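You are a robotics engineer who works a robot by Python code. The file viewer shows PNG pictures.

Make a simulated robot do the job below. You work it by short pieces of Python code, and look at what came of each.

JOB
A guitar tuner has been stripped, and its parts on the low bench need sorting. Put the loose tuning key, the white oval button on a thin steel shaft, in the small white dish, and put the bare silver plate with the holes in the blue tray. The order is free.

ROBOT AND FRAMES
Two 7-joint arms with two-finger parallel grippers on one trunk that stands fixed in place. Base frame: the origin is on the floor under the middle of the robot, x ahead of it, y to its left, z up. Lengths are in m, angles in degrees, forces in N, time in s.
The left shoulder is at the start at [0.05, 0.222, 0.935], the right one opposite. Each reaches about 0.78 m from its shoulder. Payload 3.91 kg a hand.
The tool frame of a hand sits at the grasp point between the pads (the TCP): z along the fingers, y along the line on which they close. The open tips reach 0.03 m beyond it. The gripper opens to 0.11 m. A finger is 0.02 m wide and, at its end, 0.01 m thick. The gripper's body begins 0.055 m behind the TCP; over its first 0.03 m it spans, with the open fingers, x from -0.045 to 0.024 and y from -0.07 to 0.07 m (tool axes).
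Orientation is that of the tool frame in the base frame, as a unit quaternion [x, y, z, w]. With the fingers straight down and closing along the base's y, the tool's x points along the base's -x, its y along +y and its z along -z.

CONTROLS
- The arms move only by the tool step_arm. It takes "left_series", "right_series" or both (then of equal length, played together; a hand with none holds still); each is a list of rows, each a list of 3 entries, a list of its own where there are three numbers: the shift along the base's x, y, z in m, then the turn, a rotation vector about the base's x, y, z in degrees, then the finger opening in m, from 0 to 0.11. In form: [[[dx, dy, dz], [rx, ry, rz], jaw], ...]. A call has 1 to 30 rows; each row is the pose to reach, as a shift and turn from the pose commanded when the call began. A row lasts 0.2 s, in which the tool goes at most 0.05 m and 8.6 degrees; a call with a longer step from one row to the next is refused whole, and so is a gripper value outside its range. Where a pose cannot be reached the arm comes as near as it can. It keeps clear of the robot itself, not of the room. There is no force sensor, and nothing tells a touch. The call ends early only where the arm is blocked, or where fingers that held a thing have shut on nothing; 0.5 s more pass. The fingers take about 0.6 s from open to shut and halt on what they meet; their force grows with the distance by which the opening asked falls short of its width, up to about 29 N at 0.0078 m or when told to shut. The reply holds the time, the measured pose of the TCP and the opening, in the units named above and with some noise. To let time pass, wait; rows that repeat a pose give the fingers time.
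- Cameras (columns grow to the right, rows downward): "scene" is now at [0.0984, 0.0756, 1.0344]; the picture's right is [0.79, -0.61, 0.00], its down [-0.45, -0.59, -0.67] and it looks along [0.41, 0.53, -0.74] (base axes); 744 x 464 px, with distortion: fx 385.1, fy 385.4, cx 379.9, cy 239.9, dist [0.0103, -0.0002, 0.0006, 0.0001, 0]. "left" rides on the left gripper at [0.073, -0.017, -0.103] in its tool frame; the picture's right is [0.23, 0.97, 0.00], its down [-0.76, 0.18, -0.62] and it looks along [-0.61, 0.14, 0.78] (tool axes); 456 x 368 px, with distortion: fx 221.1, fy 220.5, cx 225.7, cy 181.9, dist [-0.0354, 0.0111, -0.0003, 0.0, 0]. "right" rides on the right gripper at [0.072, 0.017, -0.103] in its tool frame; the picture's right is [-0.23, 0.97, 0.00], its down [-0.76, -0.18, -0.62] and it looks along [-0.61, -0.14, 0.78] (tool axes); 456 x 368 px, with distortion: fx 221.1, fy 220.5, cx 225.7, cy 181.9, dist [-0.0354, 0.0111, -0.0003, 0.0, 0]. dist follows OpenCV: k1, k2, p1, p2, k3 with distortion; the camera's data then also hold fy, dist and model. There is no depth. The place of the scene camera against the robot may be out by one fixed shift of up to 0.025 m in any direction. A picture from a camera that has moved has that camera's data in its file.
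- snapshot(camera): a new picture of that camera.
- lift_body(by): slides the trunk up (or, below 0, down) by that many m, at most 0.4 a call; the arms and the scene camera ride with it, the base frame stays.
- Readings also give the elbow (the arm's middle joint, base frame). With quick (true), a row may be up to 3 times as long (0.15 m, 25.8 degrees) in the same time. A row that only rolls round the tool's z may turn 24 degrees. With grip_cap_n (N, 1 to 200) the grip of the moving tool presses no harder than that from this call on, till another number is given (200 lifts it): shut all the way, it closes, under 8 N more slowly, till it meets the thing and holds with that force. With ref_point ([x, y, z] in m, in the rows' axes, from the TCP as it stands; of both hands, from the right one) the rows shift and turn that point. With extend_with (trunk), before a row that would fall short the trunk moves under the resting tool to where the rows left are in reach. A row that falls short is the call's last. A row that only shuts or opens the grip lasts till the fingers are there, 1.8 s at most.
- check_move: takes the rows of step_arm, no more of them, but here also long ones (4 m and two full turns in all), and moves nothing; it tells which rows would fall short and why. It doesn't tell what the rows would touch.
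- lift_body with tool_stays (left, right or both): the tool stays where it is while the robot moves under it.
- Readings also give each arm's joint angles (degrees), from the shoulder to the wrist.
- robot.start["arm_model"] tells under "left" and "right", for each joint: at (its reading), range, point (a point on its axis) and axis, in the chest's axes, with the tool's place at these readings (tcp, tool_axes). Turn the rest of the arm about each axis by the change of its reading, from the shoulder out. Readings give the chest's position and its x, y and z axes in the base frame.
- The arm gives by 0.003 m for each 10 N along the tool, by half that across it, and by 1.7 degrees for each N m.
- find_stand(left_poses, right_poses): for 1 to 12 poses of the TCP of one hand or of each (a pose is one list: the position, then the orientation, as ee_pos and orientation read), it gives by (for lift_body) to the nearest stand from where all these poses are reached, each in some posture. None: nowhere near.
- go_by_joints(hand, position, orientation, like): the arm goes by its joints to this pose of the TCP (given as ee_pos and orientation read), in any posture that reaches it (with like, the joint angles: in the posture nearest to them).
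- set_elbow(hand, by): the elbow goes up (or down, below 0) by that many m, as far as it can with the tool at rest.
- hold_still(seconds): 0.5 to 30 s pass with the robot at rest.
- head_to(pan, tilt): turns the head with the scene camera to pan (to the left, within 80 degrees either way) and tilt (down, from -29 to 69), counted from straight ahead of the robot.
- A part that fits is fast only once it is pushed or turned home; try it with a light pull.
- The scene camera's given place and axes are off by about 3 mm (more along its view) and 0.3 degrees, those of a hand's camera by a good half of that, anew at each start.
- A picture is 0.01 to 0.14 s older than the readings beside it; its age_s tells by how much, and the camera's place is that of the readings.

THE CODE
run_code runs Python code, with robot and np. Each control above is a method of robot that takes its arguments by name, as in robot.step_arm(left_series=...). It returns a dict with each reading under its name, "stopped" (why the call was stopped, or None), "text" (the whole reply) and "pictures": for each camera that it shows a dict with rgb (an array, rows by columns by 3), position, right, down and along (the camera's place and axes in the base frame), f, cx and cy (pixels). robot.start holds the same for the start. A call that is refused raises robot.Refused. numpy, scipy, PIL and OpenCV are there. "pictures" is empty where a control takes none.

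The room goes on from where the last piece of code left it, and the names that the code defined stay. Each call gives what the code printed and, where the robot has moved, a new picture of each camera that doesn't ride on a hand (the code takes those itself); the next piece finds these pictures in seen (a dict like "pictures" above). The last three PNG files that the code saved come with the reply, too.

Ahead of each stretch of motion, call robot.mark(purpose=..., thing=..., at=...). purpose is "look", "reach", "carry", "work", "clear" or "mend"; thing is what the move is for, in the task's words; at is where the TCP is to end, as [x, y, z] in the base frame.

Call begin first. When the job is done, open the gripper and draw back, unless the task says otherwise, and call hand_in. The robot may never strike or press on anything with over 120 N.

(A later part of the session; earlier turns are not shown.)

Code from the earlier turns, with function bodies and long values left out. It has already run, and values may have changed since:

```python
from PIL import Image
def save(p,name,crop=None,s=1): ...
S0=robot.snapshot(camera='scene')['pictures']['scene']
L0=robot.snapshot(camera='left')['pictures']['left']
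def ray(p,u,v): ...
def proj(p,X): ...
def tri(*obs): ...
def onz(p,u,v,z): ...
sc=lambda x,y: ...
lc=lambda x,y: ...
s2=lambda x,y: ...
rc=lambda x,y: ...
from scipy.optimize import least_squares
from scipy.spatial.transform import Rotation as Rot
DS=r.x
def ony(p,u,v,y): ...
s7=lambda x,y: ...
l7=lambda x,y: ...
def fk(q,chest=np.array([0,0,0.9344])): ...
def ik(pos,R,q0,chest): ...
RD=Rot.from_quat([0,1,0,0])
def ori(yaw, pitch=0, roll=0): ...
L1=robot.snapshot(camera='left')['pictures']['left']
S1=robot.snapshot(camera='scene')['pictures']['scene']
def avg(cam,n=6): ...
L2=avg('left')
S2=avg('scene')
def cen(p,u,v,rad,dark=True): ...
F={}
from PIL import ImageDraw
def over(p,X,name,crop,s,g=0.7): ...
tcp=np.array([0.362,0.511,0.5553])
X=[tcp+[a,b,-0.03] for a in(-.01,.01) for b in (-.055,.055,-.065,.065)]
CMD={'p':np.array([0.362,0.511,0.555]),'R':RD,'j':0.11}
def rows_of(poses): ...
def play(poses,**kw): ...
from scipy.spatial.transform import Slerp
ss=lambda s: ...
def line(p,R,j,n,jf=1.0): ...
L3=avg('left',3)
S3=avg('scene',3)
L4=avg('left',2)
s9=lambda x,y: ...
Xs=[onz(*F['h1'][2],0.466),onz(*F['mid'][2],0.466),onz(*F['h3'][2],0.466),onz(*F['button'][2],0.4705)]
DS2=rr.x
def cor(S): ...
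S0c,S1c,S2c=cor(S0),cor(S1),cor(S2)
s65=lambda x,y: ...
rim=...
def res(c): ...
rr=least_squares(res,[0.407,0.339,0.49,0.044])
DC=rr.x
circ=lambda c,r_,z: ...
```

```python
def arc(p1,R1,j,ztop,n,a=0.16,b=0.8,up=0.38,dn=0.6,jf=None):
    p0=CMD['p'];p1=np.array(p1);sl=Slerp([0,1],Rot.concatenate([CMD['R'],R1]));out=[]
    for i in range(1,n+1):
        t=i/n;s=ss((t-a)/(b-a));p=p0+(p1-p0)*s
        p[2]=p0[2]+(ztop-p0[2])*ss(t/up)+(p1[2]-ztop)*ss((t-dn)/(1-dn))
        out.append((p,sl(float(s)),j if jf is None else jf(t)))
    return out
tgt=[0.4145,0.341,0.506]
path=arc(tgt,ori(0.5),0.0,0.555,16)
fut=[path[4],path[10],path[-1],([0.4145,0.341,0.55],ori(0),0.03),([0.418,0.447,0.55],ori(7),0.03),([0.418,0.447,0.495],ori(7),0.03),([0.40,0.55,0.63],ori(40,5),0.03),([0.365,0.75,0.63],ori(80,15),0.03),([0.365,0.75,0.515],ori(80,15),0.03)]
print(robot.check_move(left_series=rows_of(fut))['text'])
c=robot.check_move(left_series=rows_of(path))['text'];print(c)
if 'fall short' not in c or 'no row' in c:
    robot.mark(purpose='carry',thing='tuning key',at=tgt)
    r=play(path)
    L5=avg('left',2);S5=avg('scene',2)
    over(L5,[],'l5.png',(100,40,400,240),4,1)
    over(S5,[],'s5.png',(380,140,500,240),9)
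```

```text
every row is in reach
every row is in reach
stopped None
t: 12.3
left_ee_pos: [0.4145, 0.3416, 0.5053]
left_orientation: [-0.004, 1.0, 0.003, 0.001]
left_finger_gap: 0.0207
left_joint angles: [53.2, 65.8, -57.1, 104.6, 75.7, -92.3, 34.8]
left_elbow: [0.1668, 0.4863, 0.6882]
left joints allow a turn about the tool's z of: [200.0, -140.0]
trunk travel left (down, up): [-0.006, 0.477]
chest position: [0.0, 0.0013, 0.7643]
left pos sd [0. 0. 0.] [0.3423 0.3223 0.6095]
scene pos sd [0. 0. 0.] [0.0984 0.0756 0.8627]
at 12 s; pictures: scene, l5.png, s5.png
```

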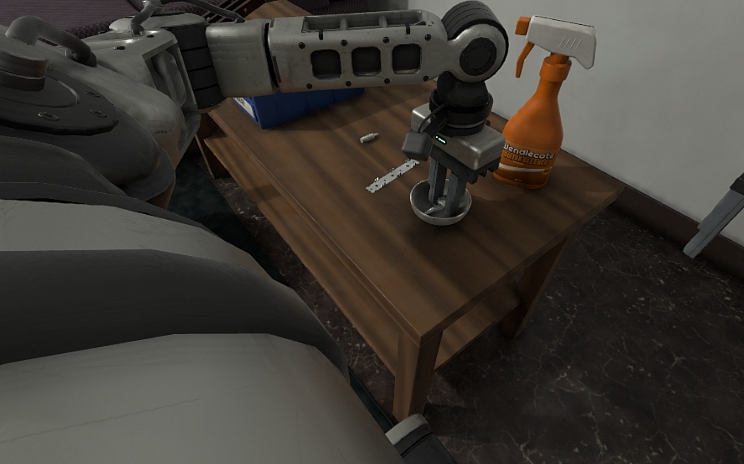

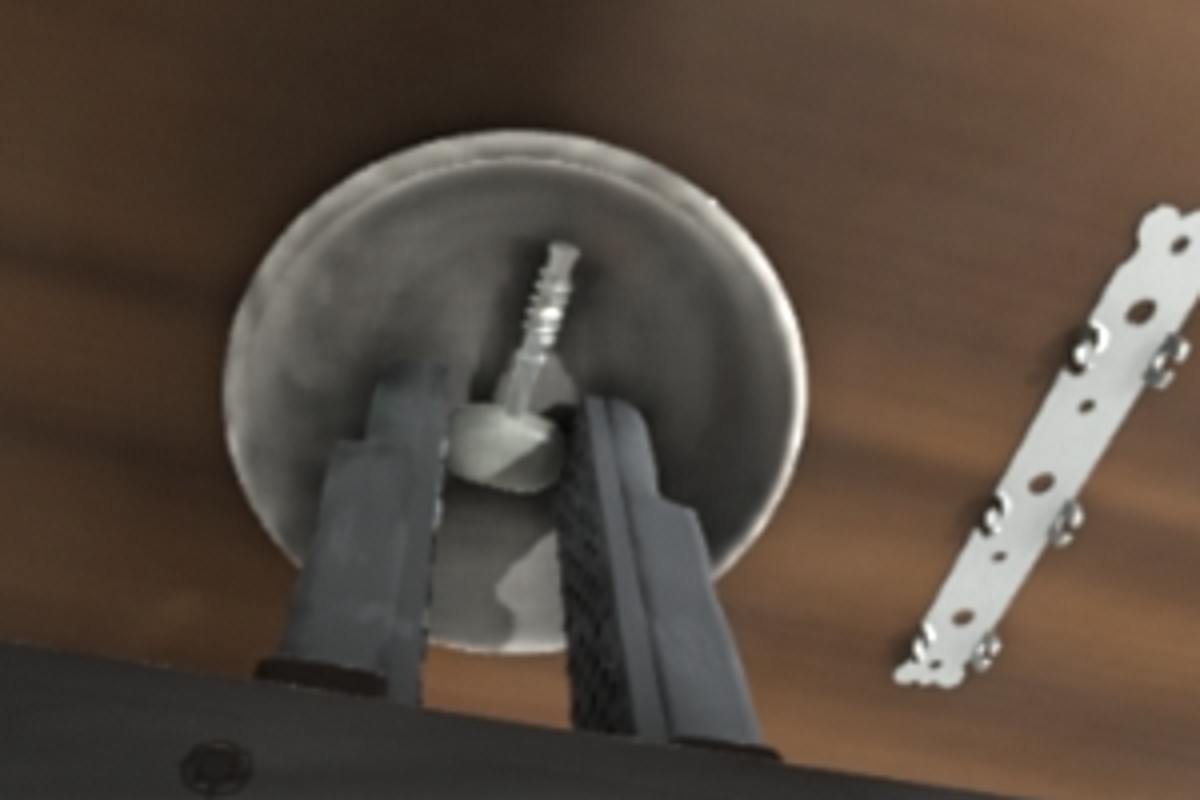

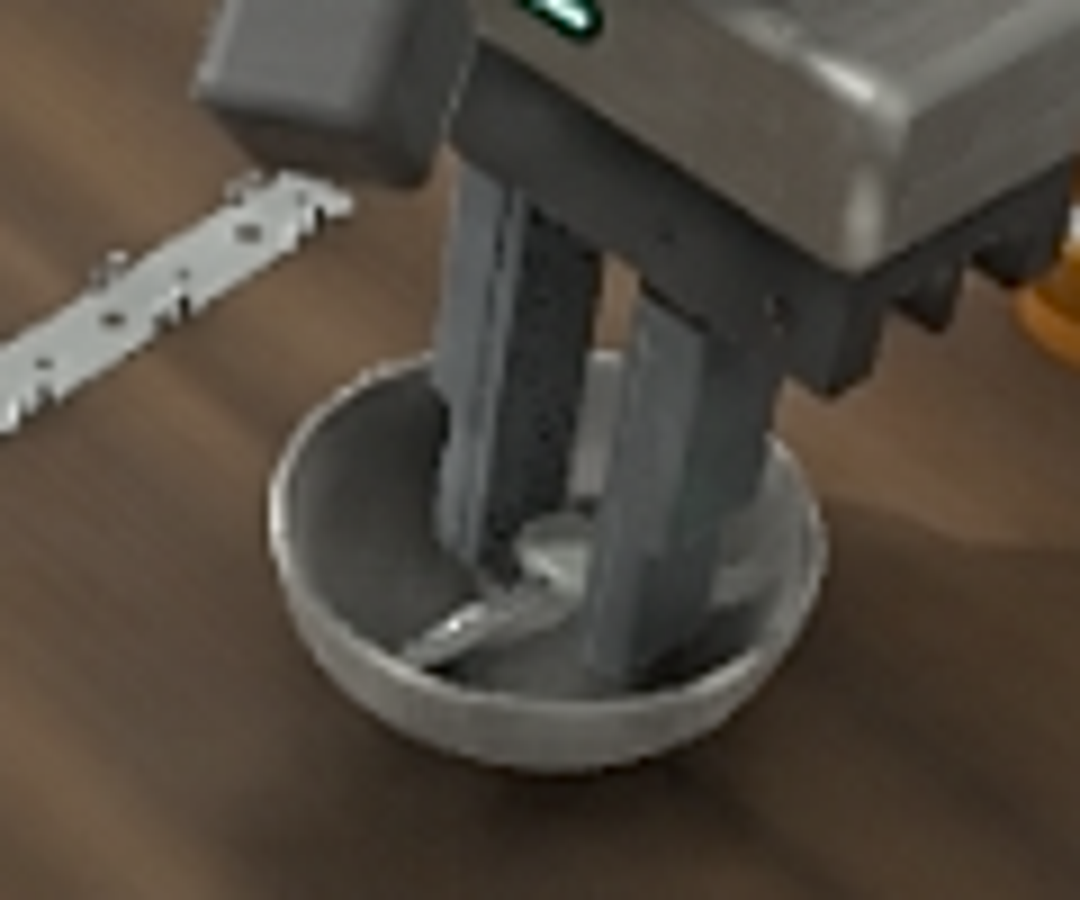

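```python
robot.mark(purpose='clear',thing='tuning key',at=tgt)
r=play([(CMD['p'],CMD['R'],0.029)])
L6=avg('left',3)
l4=lambda x,y:(100+(x+.5)/4-.5,40+(y+.5)/4-.5)
H={}
for k,a in [('h1',(1141,311)),('mid',(1042,483)),('h3',(962,617))]:
    o=(L6,*cen(L6,*l4(*a),3.5));F[k].append(o)
    H[k]=tri(*F[k])[0]
    print(k,tri(*F[k]),tri(*F[k][2:])[0])
d=H['h3']-H['h1'];yawp=np.degrees(np.arctan2(d[1],d[0]));print(yawp,np.linalg.norm(d))
for a,b in [((994,514),(357,381)),((1066,522),(398,385))]:
    print(tri((L6,*l4(*a)),(L2,*lc(*b))))
l75=lambda x,y:(120+(x+.5)/7.5-.5,65+(y+.5)/7.5-.5)
for a in [(120,190),(262,203),(212,920),(325,925)]: print(onz(L2,*l75(*a),0.466))
over(L6,[],'l6.png',(100,40,430,240),3.6,1)
over(L6,[],'l6b.png',(310,80,430,220),8,1)
```

```text
stopped None
t: 12.9
left_ee_pos: [0.4144, 0.3416, 0.5055]
left_orientation: [-0.004, 1.0, 0.003, 0.001]
left_finger_gap: 0.0288
left_joint angles: [53.3, 65.8, -57.1, 104.6, 75.7, -92.3, 34.8]
left_elbow: [0.1673, 0.4848, 0.6859]
left joints allow a turn about the tool's z of: [200.0, -140.0]
trunk travel left (down, up): [-0.006, 0.477]
chest position: [0.0, 0.0013, 0.7643]
left pos sd [0. 0. 0.] [0.3423 0.3223 0.6096]
h1 (array([0.3729, 0.442 , 0.4666]), [np.float64(0.000978965034626256), np.float64(0.001048363866600052), np.float64(0.00023647390655391718), np.float64(0.0001329961699738883)]) [0.3731 0.442  0.4665]
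mid (array([0.4075, 0.4461, 0.4668]), [np.float64(0.0007304377805558897), np.float64(0.0010109520903722274), np.float64(0.0002463439497561914), np.float64(0.00030362026488195735)]) [0.4079 0.4461 0.4667]
h3 (array([0.4421, 0.4502, 0.4669]), [np.float64(0.0009827652496634432), np.float64(0.001213506745905808), np.float64(0.00040400024594453574), np.float64(0.00042455665877849706)]) [0.4427 0.4503 0.4666]
6.766266849932418 0.06973687910023053
(array([0.4158, 0.4392, 0.4695]), [np.float64(0.0006498860201610191), np.float64(0.0006498860201609038)])
(array([0.4144, 0.455 , 0.4689]), [np.float64(0.0006796136927556642), np.float64(0.0006796136927556813)])
[0.358  0.4324 0.466 ]
[0.356 0.448 0.466]
[0.4653 0.4439 0.466 ]
[0.4625 0.4608 0.466 ]
at 13 s; pictures: scene, l6.png, l6b.png
```

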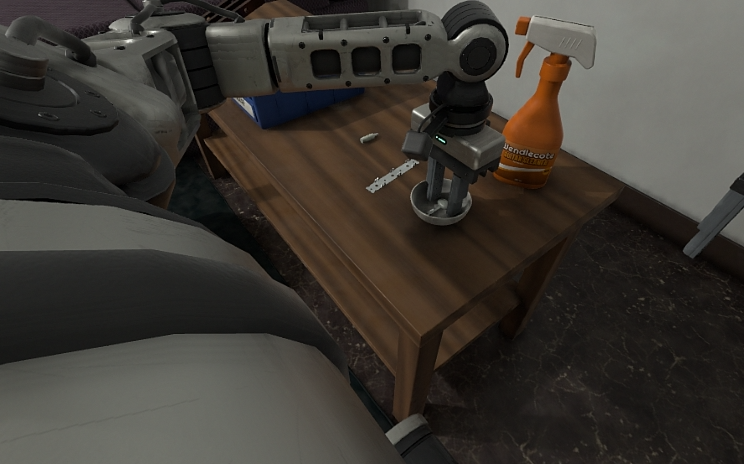

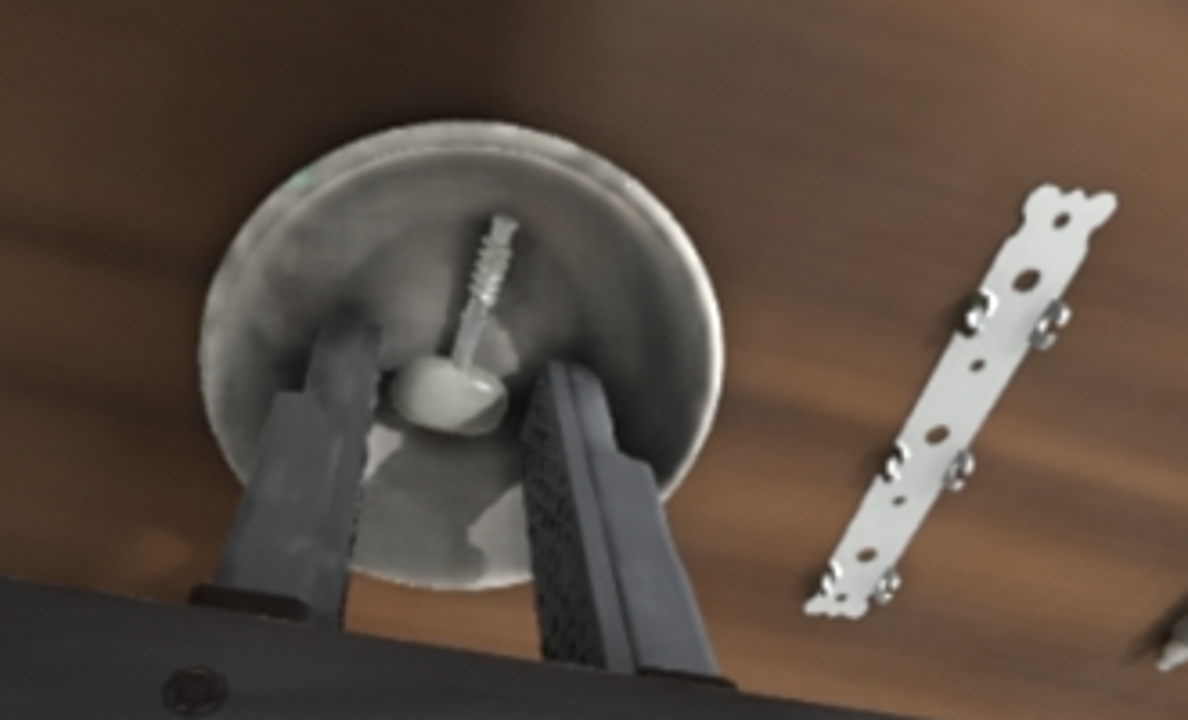

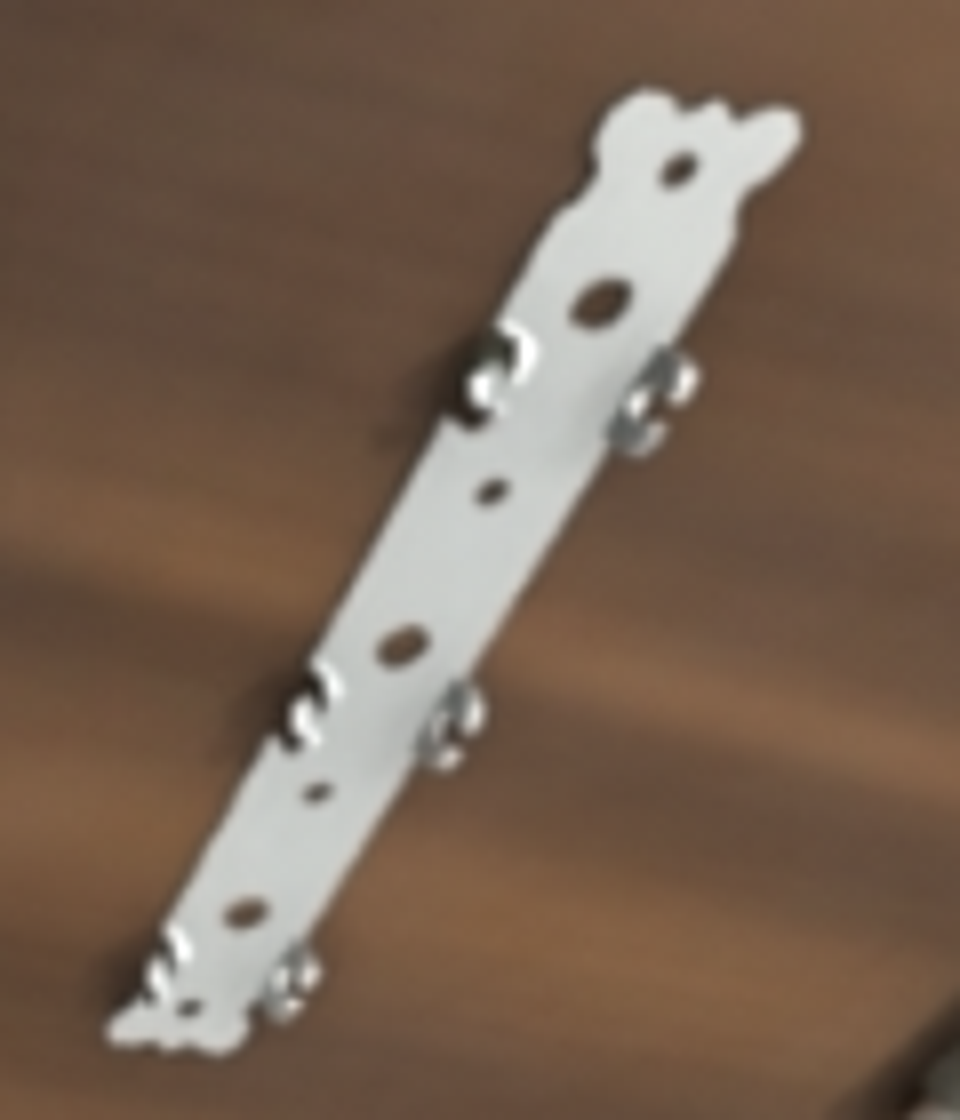

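```python
tgt=[0.413,0.4465,0.496]
path=arc(tgt,ori(6.8),0.036,0.55,15,a=0.2,b=0.72,up=0.33,dn=0.55,jf=lambda t:0.029 if t<0.35 else 0.036)
robot.mark(purpose='reach',thing='silver plate',at=tgt)
r=play(path)
L7=avg('left',3);S7=avg('scene',3)
over(L7,[],'l7.png',(110,20,330,230),5,0.8)
over(S7,[],'s7.png',(350,130,480,235),8.5)
```

```text
stopped None
t: 16.4
left_ee_pos: [0.412, 0.4482, 0.4962]
left_orientation: [-0.059, 0.998, -0.001, 0.0]
left_finger_gap: 0.0358
left_joint angles: [48.9, 74.2, -54.2, 92.4, 79.6, -86.3, 21.9]
left_elbow: [0.1286, 0.5031, 0.7074]
left joints allow a turn about the tool's z of: [190.0, -150.0]
trunk travel left (down, up): [-0.006, 0.477]
chest position: [0.0, 0.0013, 0.7643]
left pos sd [0. 0. 0.] [0.3414 0.4221 0.5989]
scene pos sd [0. 0. 0.] [0.0984 0.0756 0.8627]
at 16 s; pictures: scene, l7.png, s7.png
```

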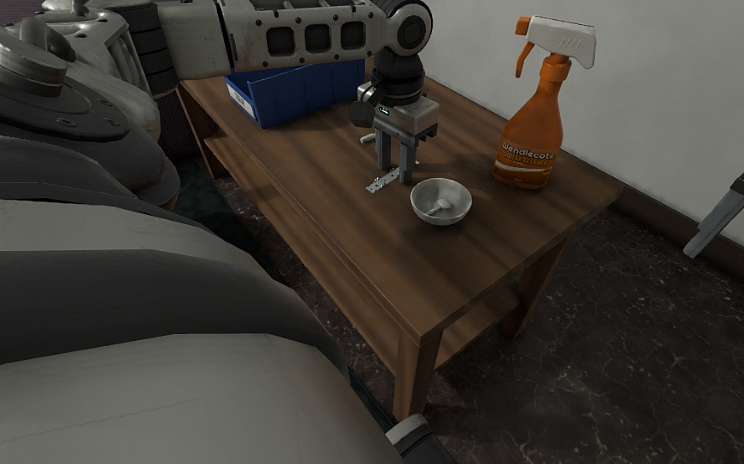

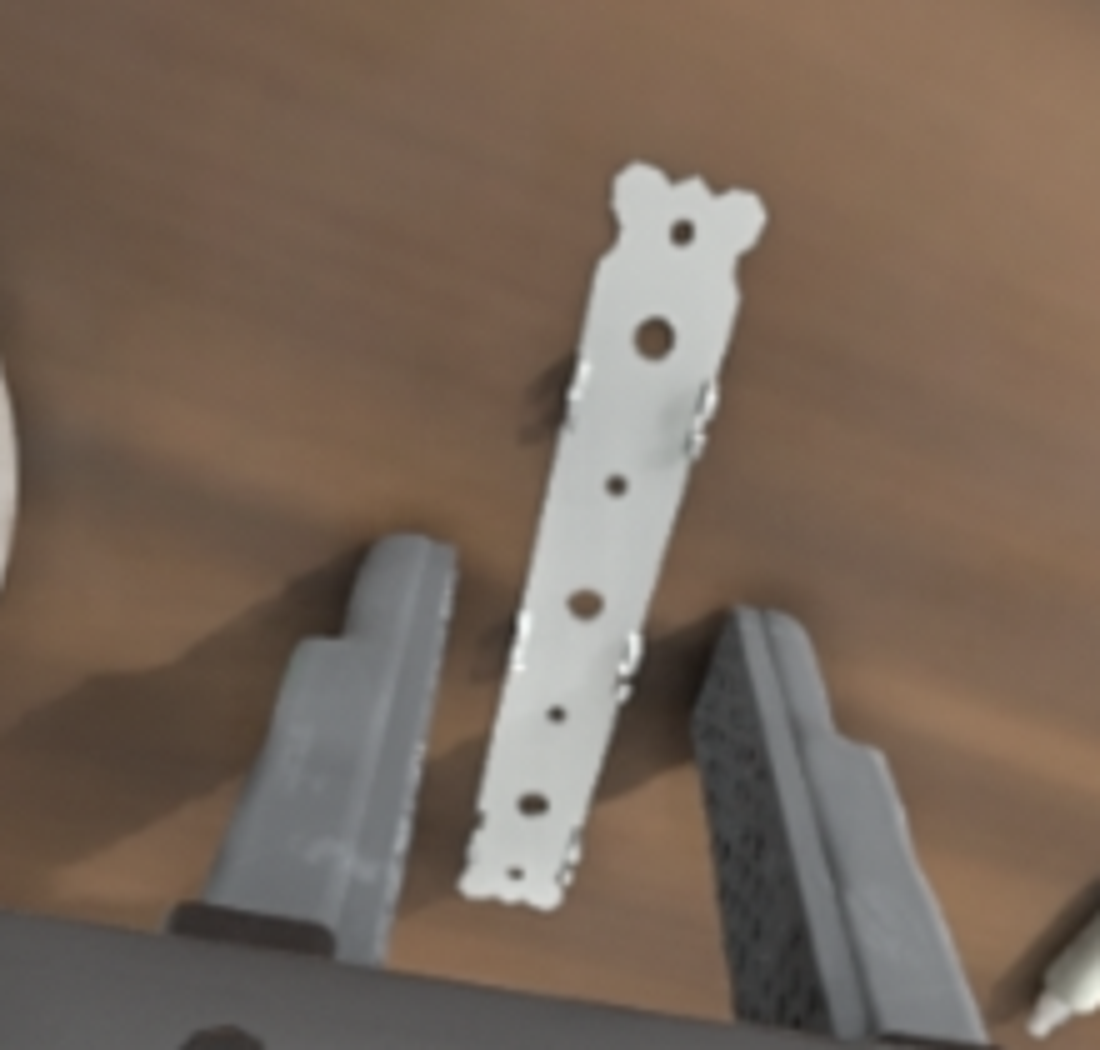

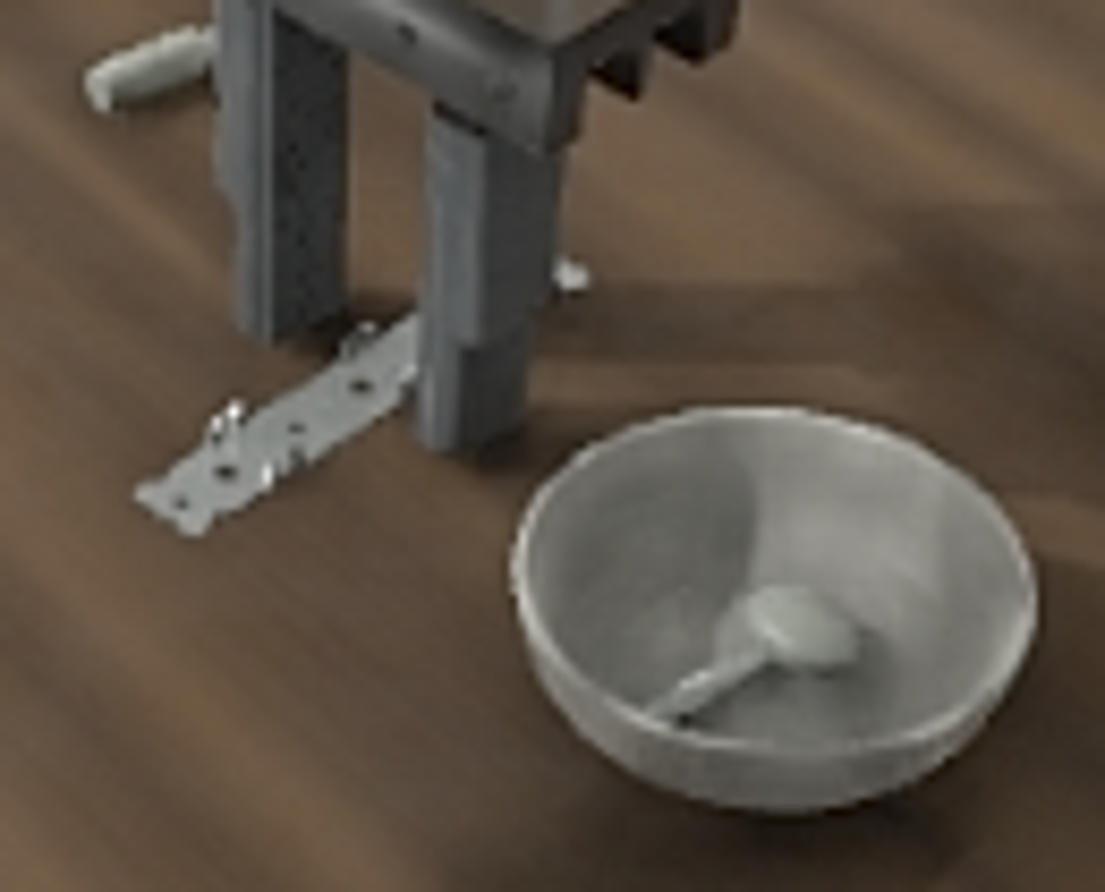

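```python
r=play([(CMD['p']+[0,0,-0.0008],CMD['R'],0.0)],grip_cap_n=14)
L8=avg('left',2)
over(L8,[],'l8.png',(110,20,330,230),4,0.8)
for k,a,b in [('nf top',s7(330,583),l7(662,188)),('fb top',s7(742,121),l7(560,945)),('nf bot',s7(395,803),l7(487,122)),('fb floor',s7(757,347),l7(440,795)),('front lip far',s7(160,470),l7(972,272))]:
    print(k,tri((S0c,*a),(L0,*b)))
print(tri((S0c,*s7(997,305)),(L2,*lc(1020,657))))
for z in (0.555,0.558,0.561):
    print(z,[onz(S0c,*s7(*a),z) for a in [(330,583),(997,305),(742,121),(114,354)]], onz(L2,*lc(1130,575),z),onz(L2,*lc(1030,650),z),onz(L0,*l7(450,490),z))
print([onz(L2,*lc(*a),0.465) for a in [(1090,260),(900,495)]])
print([onz(L0,*l7(*a),0.468) for a in [(830,265),(440,795)]])
TX=[[x,y,z] for x in (0.301,0.532) for y in (0.685,0.829) for z in (0.465,0.557)]
over(S1c,TX,'t1.png',(205,15,380,140),6.5,0.6)
over(L0,TX,'t2.png',(306,60,456,210),6,0.6)
```

```text
stopped None
t: 17.5
left_ee_pos: [0.4139, 0.4464, 0.4955]
left_orientation: [-0.059, 0.998, -0.001, 0.0]
left_finger_gap: 0.0156
left_joint angles: [48.8, 74.1, -54.2, 92.5, 79.5, -86.2, 22.0]
left_elbow: [0.1286, 0.5031, 0.7074]
left joints allow a turn about the tool's z of: [190.0, -150.0]
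trunk travel left (down, up): [-0.006, 0.477]
chest position: [0.0, 0.0013, 0.7643]
left pos sd [0. 0. 0.] [0.3429 0.4217 0.5983]
nf top (array([0.3003, 0.6829, 0.5588]), [np.float64(0.0008356576409932444), np.float64(0.0008356576409935014)])
fb top (array([0.5241, 0.8196, 0.565 ]), [np.float64(0.000596019015078615), np.float64(0.0005960190150786556)])
nf bot (array([0.3045, 0.6897, 0.4697]), [np.float64(0.0002588181299070802), np.float64(0.00025881812990708033)])
fb floor (array([0.5243, 0.8246, 0.4749]), [np.float64(1.8335619723989617e-05), np.float64(1.833561972398908e-05)])
front lip far (array([0.3015, 0.8171, 0.5208]), [np.float64(0.0013352585342388168), np.float64(0.0013352585342389347)])
(array([0.5426, 0.7813, 0.4979]), [np.float64(0.04822495902489451), np.float64(0.048224959024894466)])
0.555 [array([0.3015, 0.6888, 0.555 ]), array([0.535 , 0.6885, 0.555 ]), array([0.5339, 0.8354, 0.555 ]), array([0.3018, 0.8335, 0.555 ])] [0.3751 0.6876 0.555 ] [0.4163 0.6882 0.555 ] [0.3863 0.6835 0.555 ]
0.558 [array([0.3002, 0.6848, 0.558 ]), array([0.5322, 0.6846, 0.558 ]), array([0.5311, 0.8306, 0.558 ]), array([0.3004, 0.8286, 0.558 ])] [0.3725 0.6819 0.558 ] [0.4125 0.6825 0.558 ] [0.3854 0.6811 0.558 ]
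0.561 [array([0.2989, 0.6809, 0.561 ]), array([0.5294, 0.6806, 0.561 ]), array([0.5283, 0.8257, 0.561 ]), array([0.2991, 0.8238, 0.561 ])] [0.37   0.6763 0.561 ] [0.4088 0.6768 0.561 ] [0.3845 0.6787 0.561 ]
[array([0.3095, 0.6906, 0.465 ]), array([0.4262, 0.6916, 0.465 ])]
[array([0.3154, 0.8243, 0.468 ]), array([0.5279, 0.8312, 0.468 ])]
at 18 s; pictures: scene, l8.png, t1.png, t2.png
```

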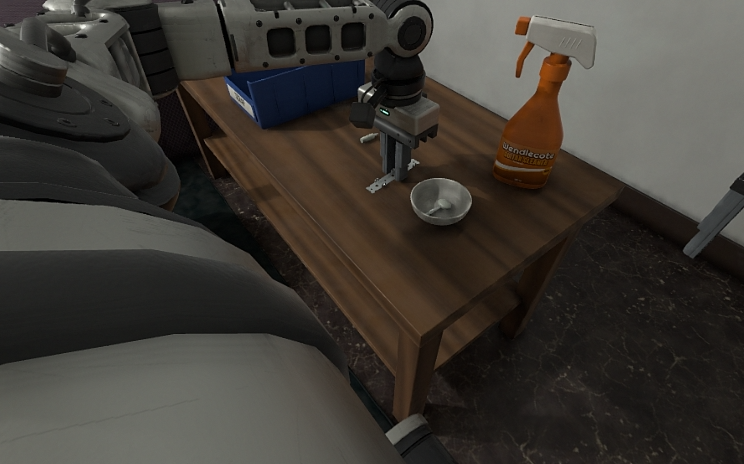

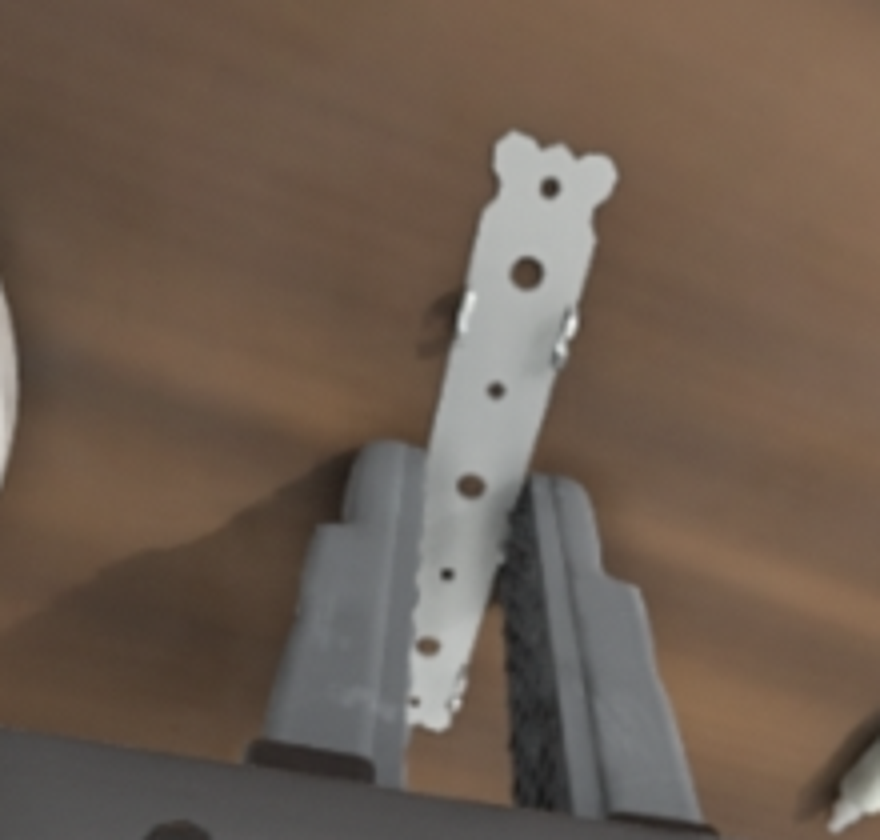

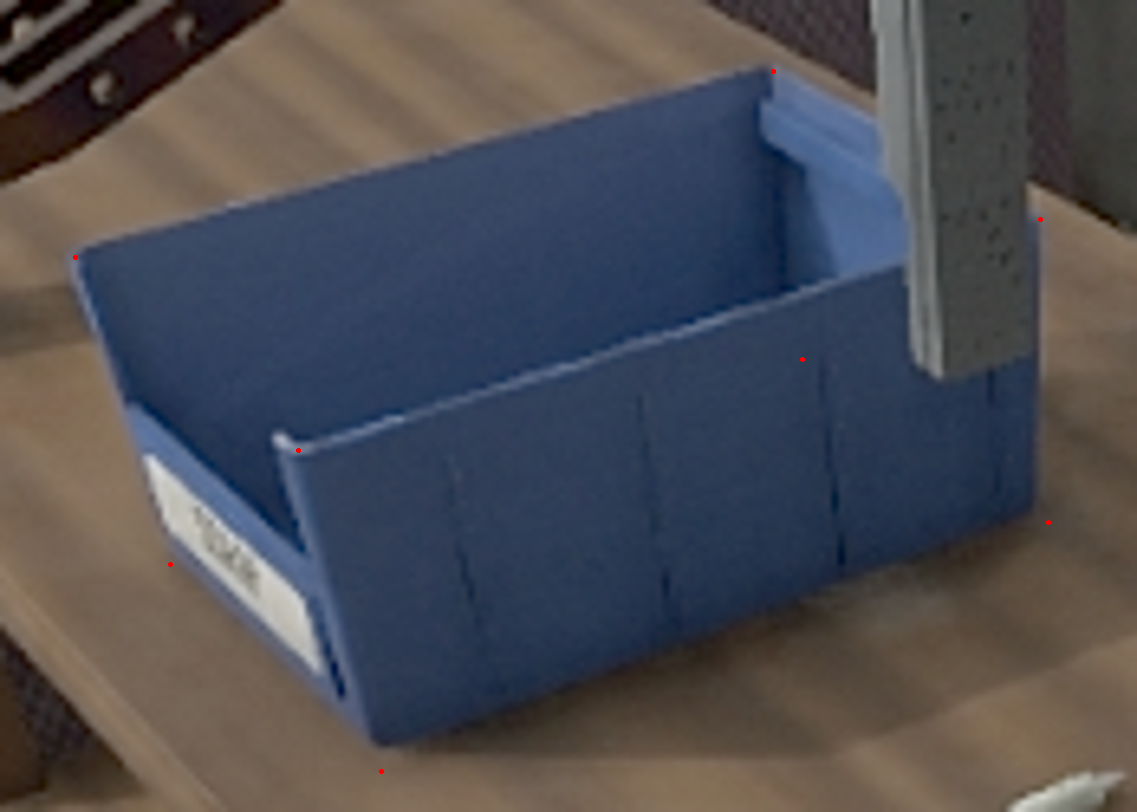

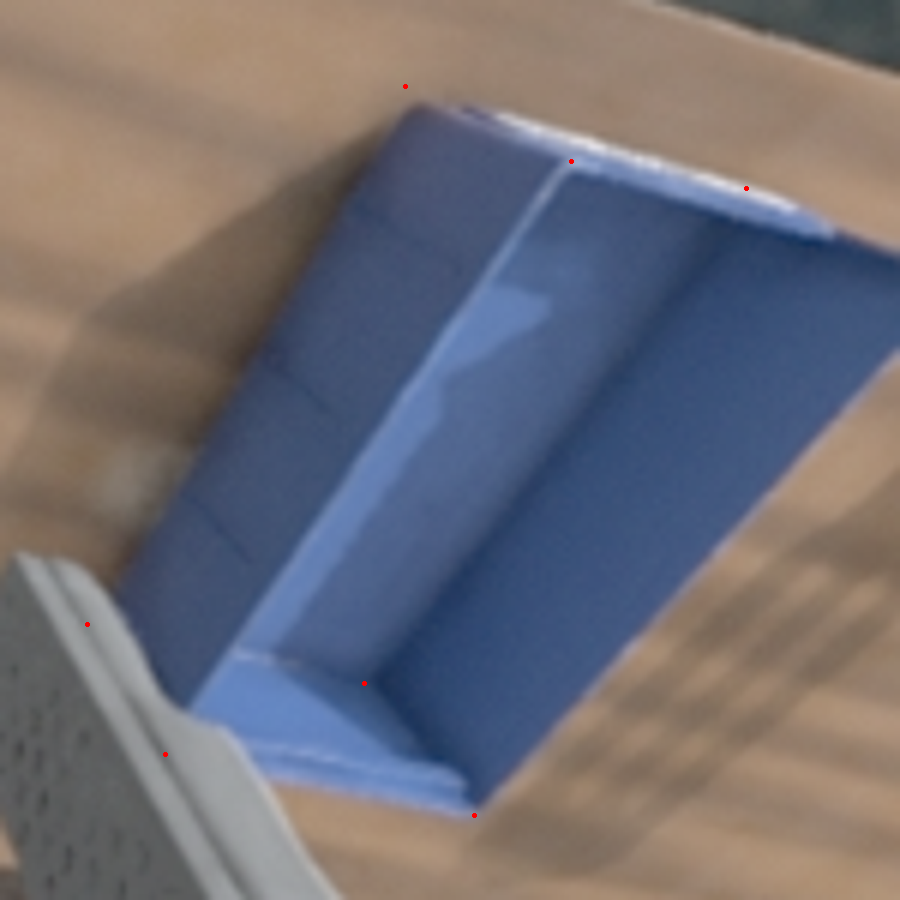

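```python
def boxpts(xr,yr,zr,n=(8,15,6)):
    return np.array(np.meshgrid(np.linspace(*xr,n[0]),np.linspace(*yr,n[1]),np.linspace(*zr,n[2]))).reshape(3,-1).T
body=boxpts((-0.045,0.024),(-0.07,0.07),(-0.115,-0.055),(8,15,13))
cam=boxpts((-.024,.024),(-.024,.024),(-.028,.004),(7,7,4))@np.array([[0.23,0.97,0],[-0.76,0.18,-0.62],[-0.61,0.14,0.78]])+[0.073,-0.017,-0.103]
plate=boxpts((-0.051,0.057),(-0.009,0.009),(0.023,0.0305),(12,3,2))
walls=[((0.30,0.684,0.465),(0.533,0.689,0.558)),((0.30,0.684,0.465),(0.533,0.694,0.51)),((0.30,0.824,0.465),(0.533,0.83,0.558)),((0.30,0.684,0.465),(0.311,0.83,0.52)),((0.30,0.684,0.465),(0.304,0.698,0.558)),((0.30,0.815,0.465),(0.304,0.83,0.558)),((0.52,0.684,0.465),(0.533,0.83,0.558))]
def clr(p,R):
    out=[]
    for B in (body,cam,plate):
        W=R.apply(B)+p
        out.append(min(np.linalg.norm(np.maximum(0,np.maximum(np.array(a)-W,W-np.array(b))),axis=1).min() for a,b in walls))
    return np.array(out)
SH=np.array([0.05,0.2235,0.7643]);res_=[]
for pitch in (6,8,10,12,15):
  best=[]
  for yaw in range(50,95,5):
    R=ori(yaw,pitch);z=R.apply([0,0,1]);zt=0.470-R.apply(plate)[:,2].min()
    for x in (0.35,0.36,0.37,0.38,0.39):
      for y in (0.75,0.754,0.758,0.762,0.766):
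        p=np.array([x,y,0])-0.03*z;p[2]=zt
        w=np.linalg.norm(p-0.19*z-SH)
        if w<0.578:
            c=clr(p,R);best.append((c.min(),yaw,x,y,round(w,4),c,p))
  best.sort(key=lambda t:-t[0])
  print(pitch);[print('  ',b) for b in best[:4]]
```

```text
6
8
10
   (np.float64(0.003030842363198838), 70, 0.35, 0.754, np.float64(0.5757), array([0.0053, 0.0391, 0.003 ]), array([0.3482, 0.7491, 0.5099]))
   (np.float64(0.0022751889514424084), 75, 0.35, 0.754, np.float64(0.5765), array([0.01  , 0.0416, 0.0023]), array([0.3487, 0.749 , 0.5099]))
   (np.float64(0.0020280959842978743), 65, 0.35, 0.754, np.float64(0.5753), array([0.002 , 0.0362, 0.0042]), array([0.3478, 0.7493, 0.5099]))
   (np.float64(0.0019588562069593474), 80, 0.35, 0.754, np.float64(0.5775), array([0.0152, 0.0425, 0.002 ]), array([0.3491, 0.7489, 0.5099]))
12
   (np.float64(0.010686860736162795), 70, 0.35, 0.762, np.float64(0.5752), array([0.0107, 0.0343, 0.011 ]), array([0.3479, 0.7561, 0.5117]))
   (np.float64(0.010410210011965404), 75, 0.35, 0.762, np.float64(0.5761), array([0.0153, 0.0368, 0.0104]), array([0.3484, 0.756 , 0.5117]))
   (np.float64(0.01009651666038558), 80, 0.35, 0.762, np.float64(0.5773), array([0.0205, 0.0382, 0.0101]), array([0.3489, 0.7559, 0.5117]))
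   (np.float64(0.006860927051032359), 70, 0.35, 0.758, np.float64(0.5718), array([0.0069, 0.0374, 0.0072]), array([0.3479, 0.7521, 0.5117]))
15
   (np.float64(0.011130494585805506), 90, 0.35, 0.762, np.float64(0.5713), array([0.0191, 0.036 , 0.0111]), array([0.35  , 0.7542, 0.5142]))
   (np.float64(0.011130494585805506), 90, 0.36, 0.762, np.float64(0.5766), array([0.0191, 0.036 , 0.0111]), array([0.36  , 0.7542, 0.5142]))
   (np.float64(0.010738904586220954), 75, 0.35, 0.762, np.float64(0.5653), array([0.0117, 0.039 , 0.0107]), array([0.348 , 0.7545, 0.5142]))
   (np.float64(0.010738904586220954), 75, 0.36, 0.762, np.float64(0.5704), array([0.0117, 0.039 , 0.0107]), array([0.358 , 0.7545, 0.5142]))
at 18 s; pictures: none, as the robot has not moved
```

```python
print('nut',tri((S0c,213.7,105.7),(S1c,189,33)))
RT=ori(75,14);z=RT.apply([0,0,1]);PT=np.array([0.357,0.762,0])-0.03*z;PT[2]=0.470-RT.apply(plate)[:,2].min()
print(PT,np.linalg.norm(PT-0.19*z-SH))
for dz in (0,0.02,0.04,0.06,0.08,0.1): print(dz,clr(PT+[0,0,dz],RT))
path=arc(PT+[0,0,0.085],RT,0.0,0.635,22,a=0.06,b=0.92,up=0.4,dn=0.78)
print([clr(p,R).min().round(3) for p,R,j in path])
print(max(np.degrees((path[i+1][1]*path[i][1].inv()).magnitude()) for i in range(21)))
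print(robot.check_move(left_series=rows_of(path+[(PT,RT,0.0)]))['text'])
```

```text
nut (array([0.3149, 1.0386, 0.5299]), [np.float64(0.0005278344035292653), np.float64(0.0005278344035292373)])
[0.3551 0.755  0.5134] 0.5724233371765951
0 [0.0129 0.0382 0.0106]
0.02 [0.0261 0.0507 0.0106]
0.04 [0.0447 0.0661 0.0118]
0.06 [0.0642 0.0835 0.0118]
0.08 [0.0839 0.1019 0.0156]
0.1 [0.1037 0.1207 0.0211]
[np.float64(0.163), np.float64(0.162), np.float64(0.158), np.float64(0.154), np.float64(0.151), np.float64(0.151), np.float64(0.147), np.float64(0.126), np.float64(0.104), np.float64(0.081), np.float64(0.063), np.float64(0.055), np.float64(0.05), np.float64(0.046), np.float64(0.041), np.float64(0.036), np.float64(0.034), np.float64(0.032), np.float64(0.026), np.float64(0.02), np.float64(0.017), np.float64(0.016)]
5.496246294692243
every row is in reach
at 18 s; pictures: scene
```

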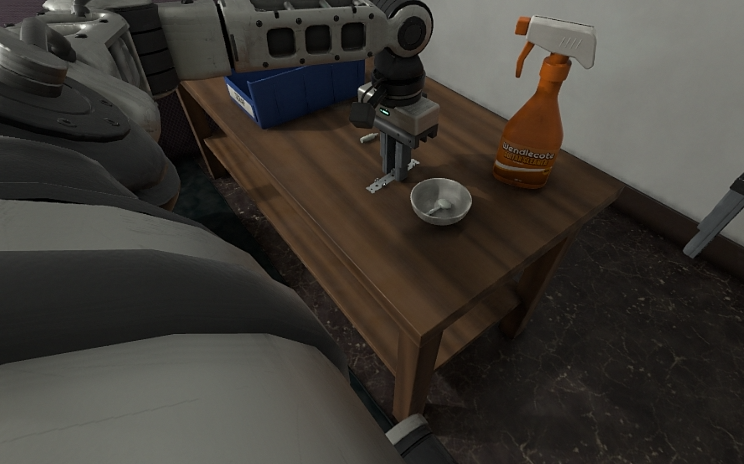

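```python
robot.mark(purpose='carry',thing='silver plate',at=[float(x) for x in PT])
r=play(path)
L9=avg('left',3);S9=avg('scene',3)
E=[[x,y,0.557] for x in np.linspace(0.301,0.532,12) for y in (0.686,0.828)]+[[x,y,0.468] for x in np.linspace(0.31,0.525,12) for y in (0.694,0.823)]
pm=np.array(r['left_ee_pos']);Rm=Rot.from_quat(r['left_orientation'])
over(L9,E+list(Rm.apply([[0.057,0,0.029],[-0.051,0,0.029]])+pm),'l9.png',(0,0,456,300),2.6,0.65)
over(cor(S9),E,'s9.png',(190,0,390,140),5.5,0.65)
```

```text
stopped None
t: 22.3
left_ee_pos: [0.3542, 0.7556, 0.598]
left_orientation: [-0.604, 0.788, 0.074, 0.098]
left_finger_gap: 0.0156
left_joint angles: [69.0, 74.0, -44.9, 35.7, 59.0, -87.4, 31.9]
left_elbow: [0.144, 0.5032, 0.741]
left joints allow a turn about the tool's z of: [200.0, -140.0]
trunk travel left (down, up): [-0.006, 0.477]
chest position: [-0.0003, -0.0, 0.7647]
left pos sd [0. 0. 0.] [0.3439 0.6578 0.6803]
scene pos sd [0. 0. 0.] [0.0984 0.0756 0.8643]
at 22 s; pictures: scene, l9.png, s9.png
```

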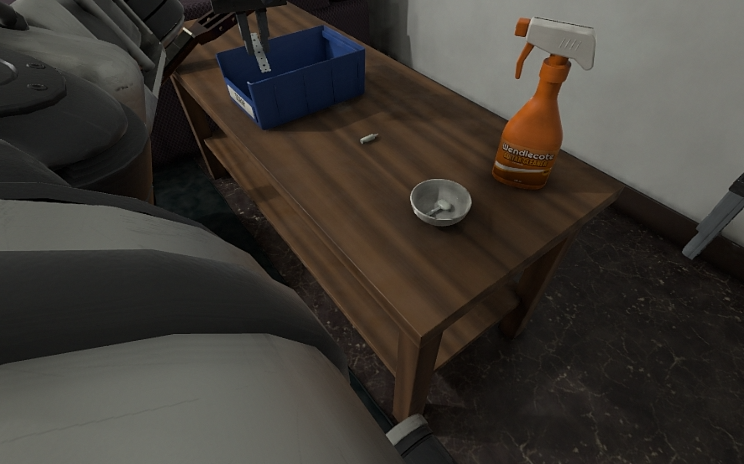

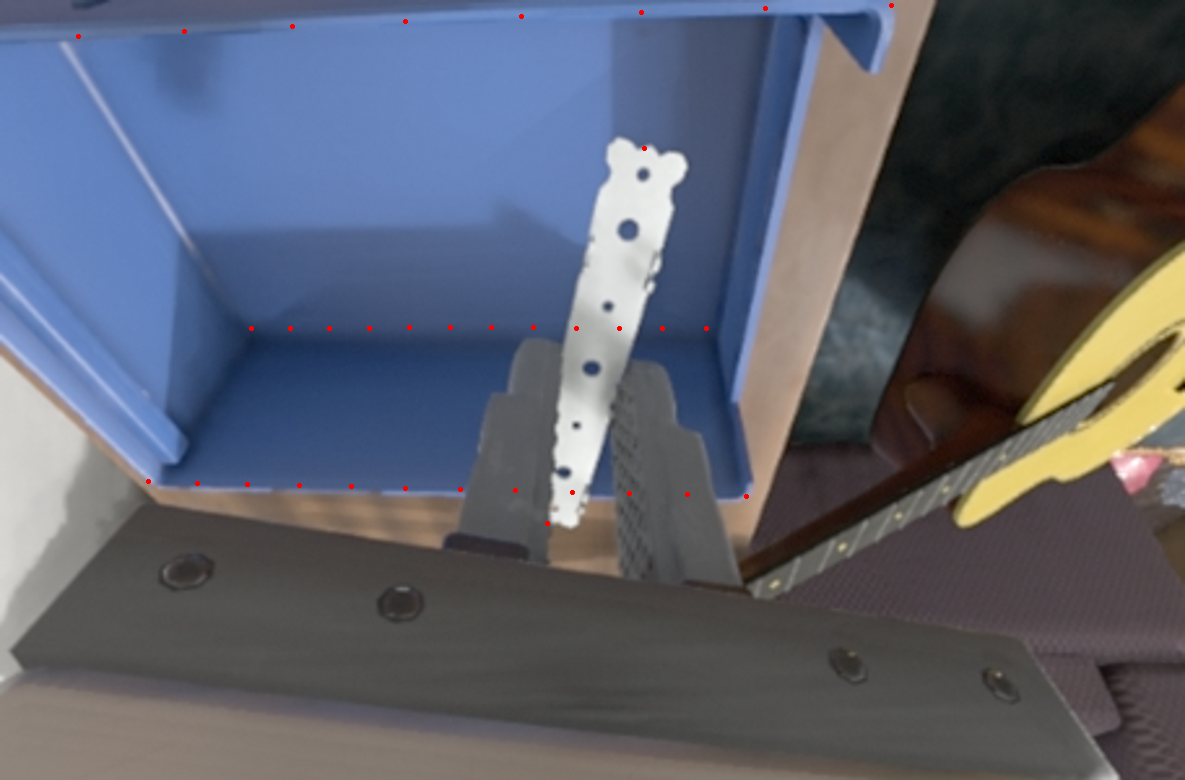

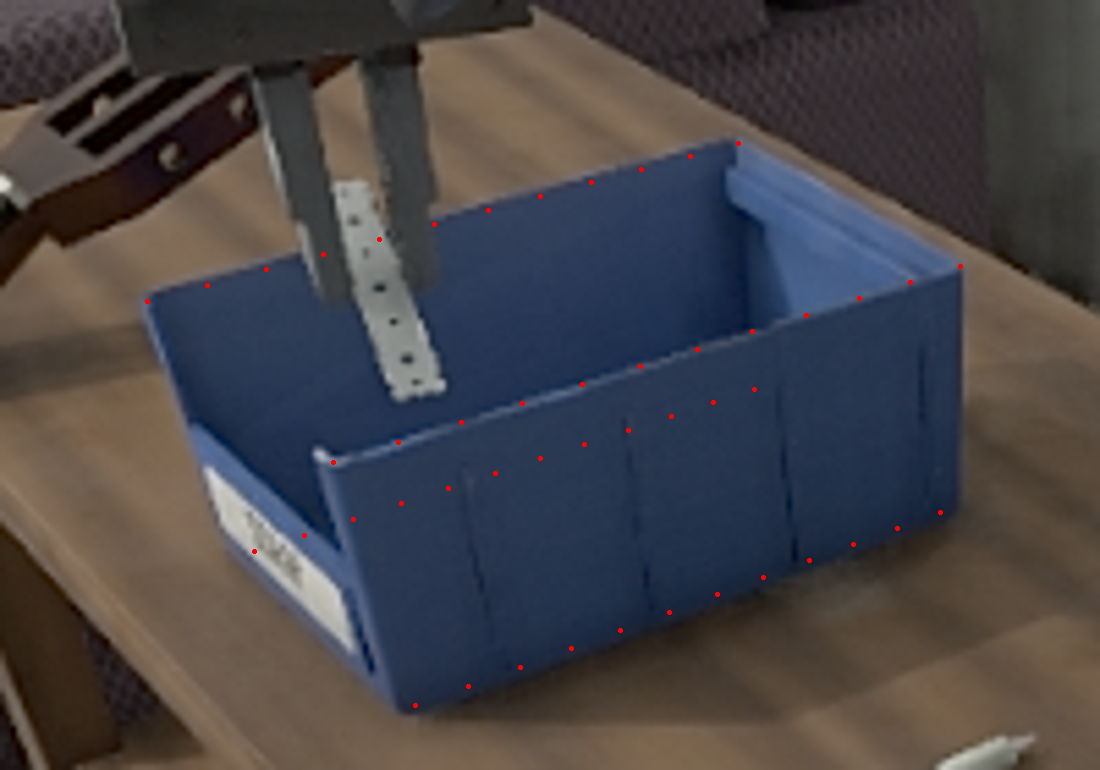

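```python
PT2=PT+[0.001,0.002,-0.002]
print(clr(PT2,RT))
path=line(PT2,RT,0.0,8)
c=robot.check_move(left_series=rows_of(path))['text'];print(c)
if c.startswith('every'):
    robot.mark(purpose='carry',thing='silver plate',at=[float(x) for x in PT2])
    r=play(path)
    L10=avg('left',3);S10=avg('scene',3)
    over(L10,E,'l10.png',(0,0,456,300),2.6,0.65)
    over(cor(S10),E,'s10.png',(190,0,390,140),5.5,0.65)
```

```text
[0.0146 0.0354 0.0098]
every row is in reach
stopped None
t: 24.3
left_ee_pos: [0.3565, 0.7579, 0.5121]
left_orientation: [-0.604, 0.788, 0.073, 0.097]
left_finger_gap: 0.0156
left_joint angles: [56.3, 70.2, -43.4, 29.8, 65.2, -75.6, 31.3]
left_elbow: [0.1506, 0.4969, 0.7133]
left joints allow a turn about the tool's z of: [200.0, -140.0]
trunk travel left (down, up): [-0.006, 0.477]
chest position: [-0.0003, -0.0001, 0.7648]
left pos sd [0. 0. 0.] [0.3465 0.6601 0.5941]
scene pos sd [0. 0. 0.] [0.0983 0.0755 0.8643]
at 24 s; pictures: scene, l10.png, s10.png
```

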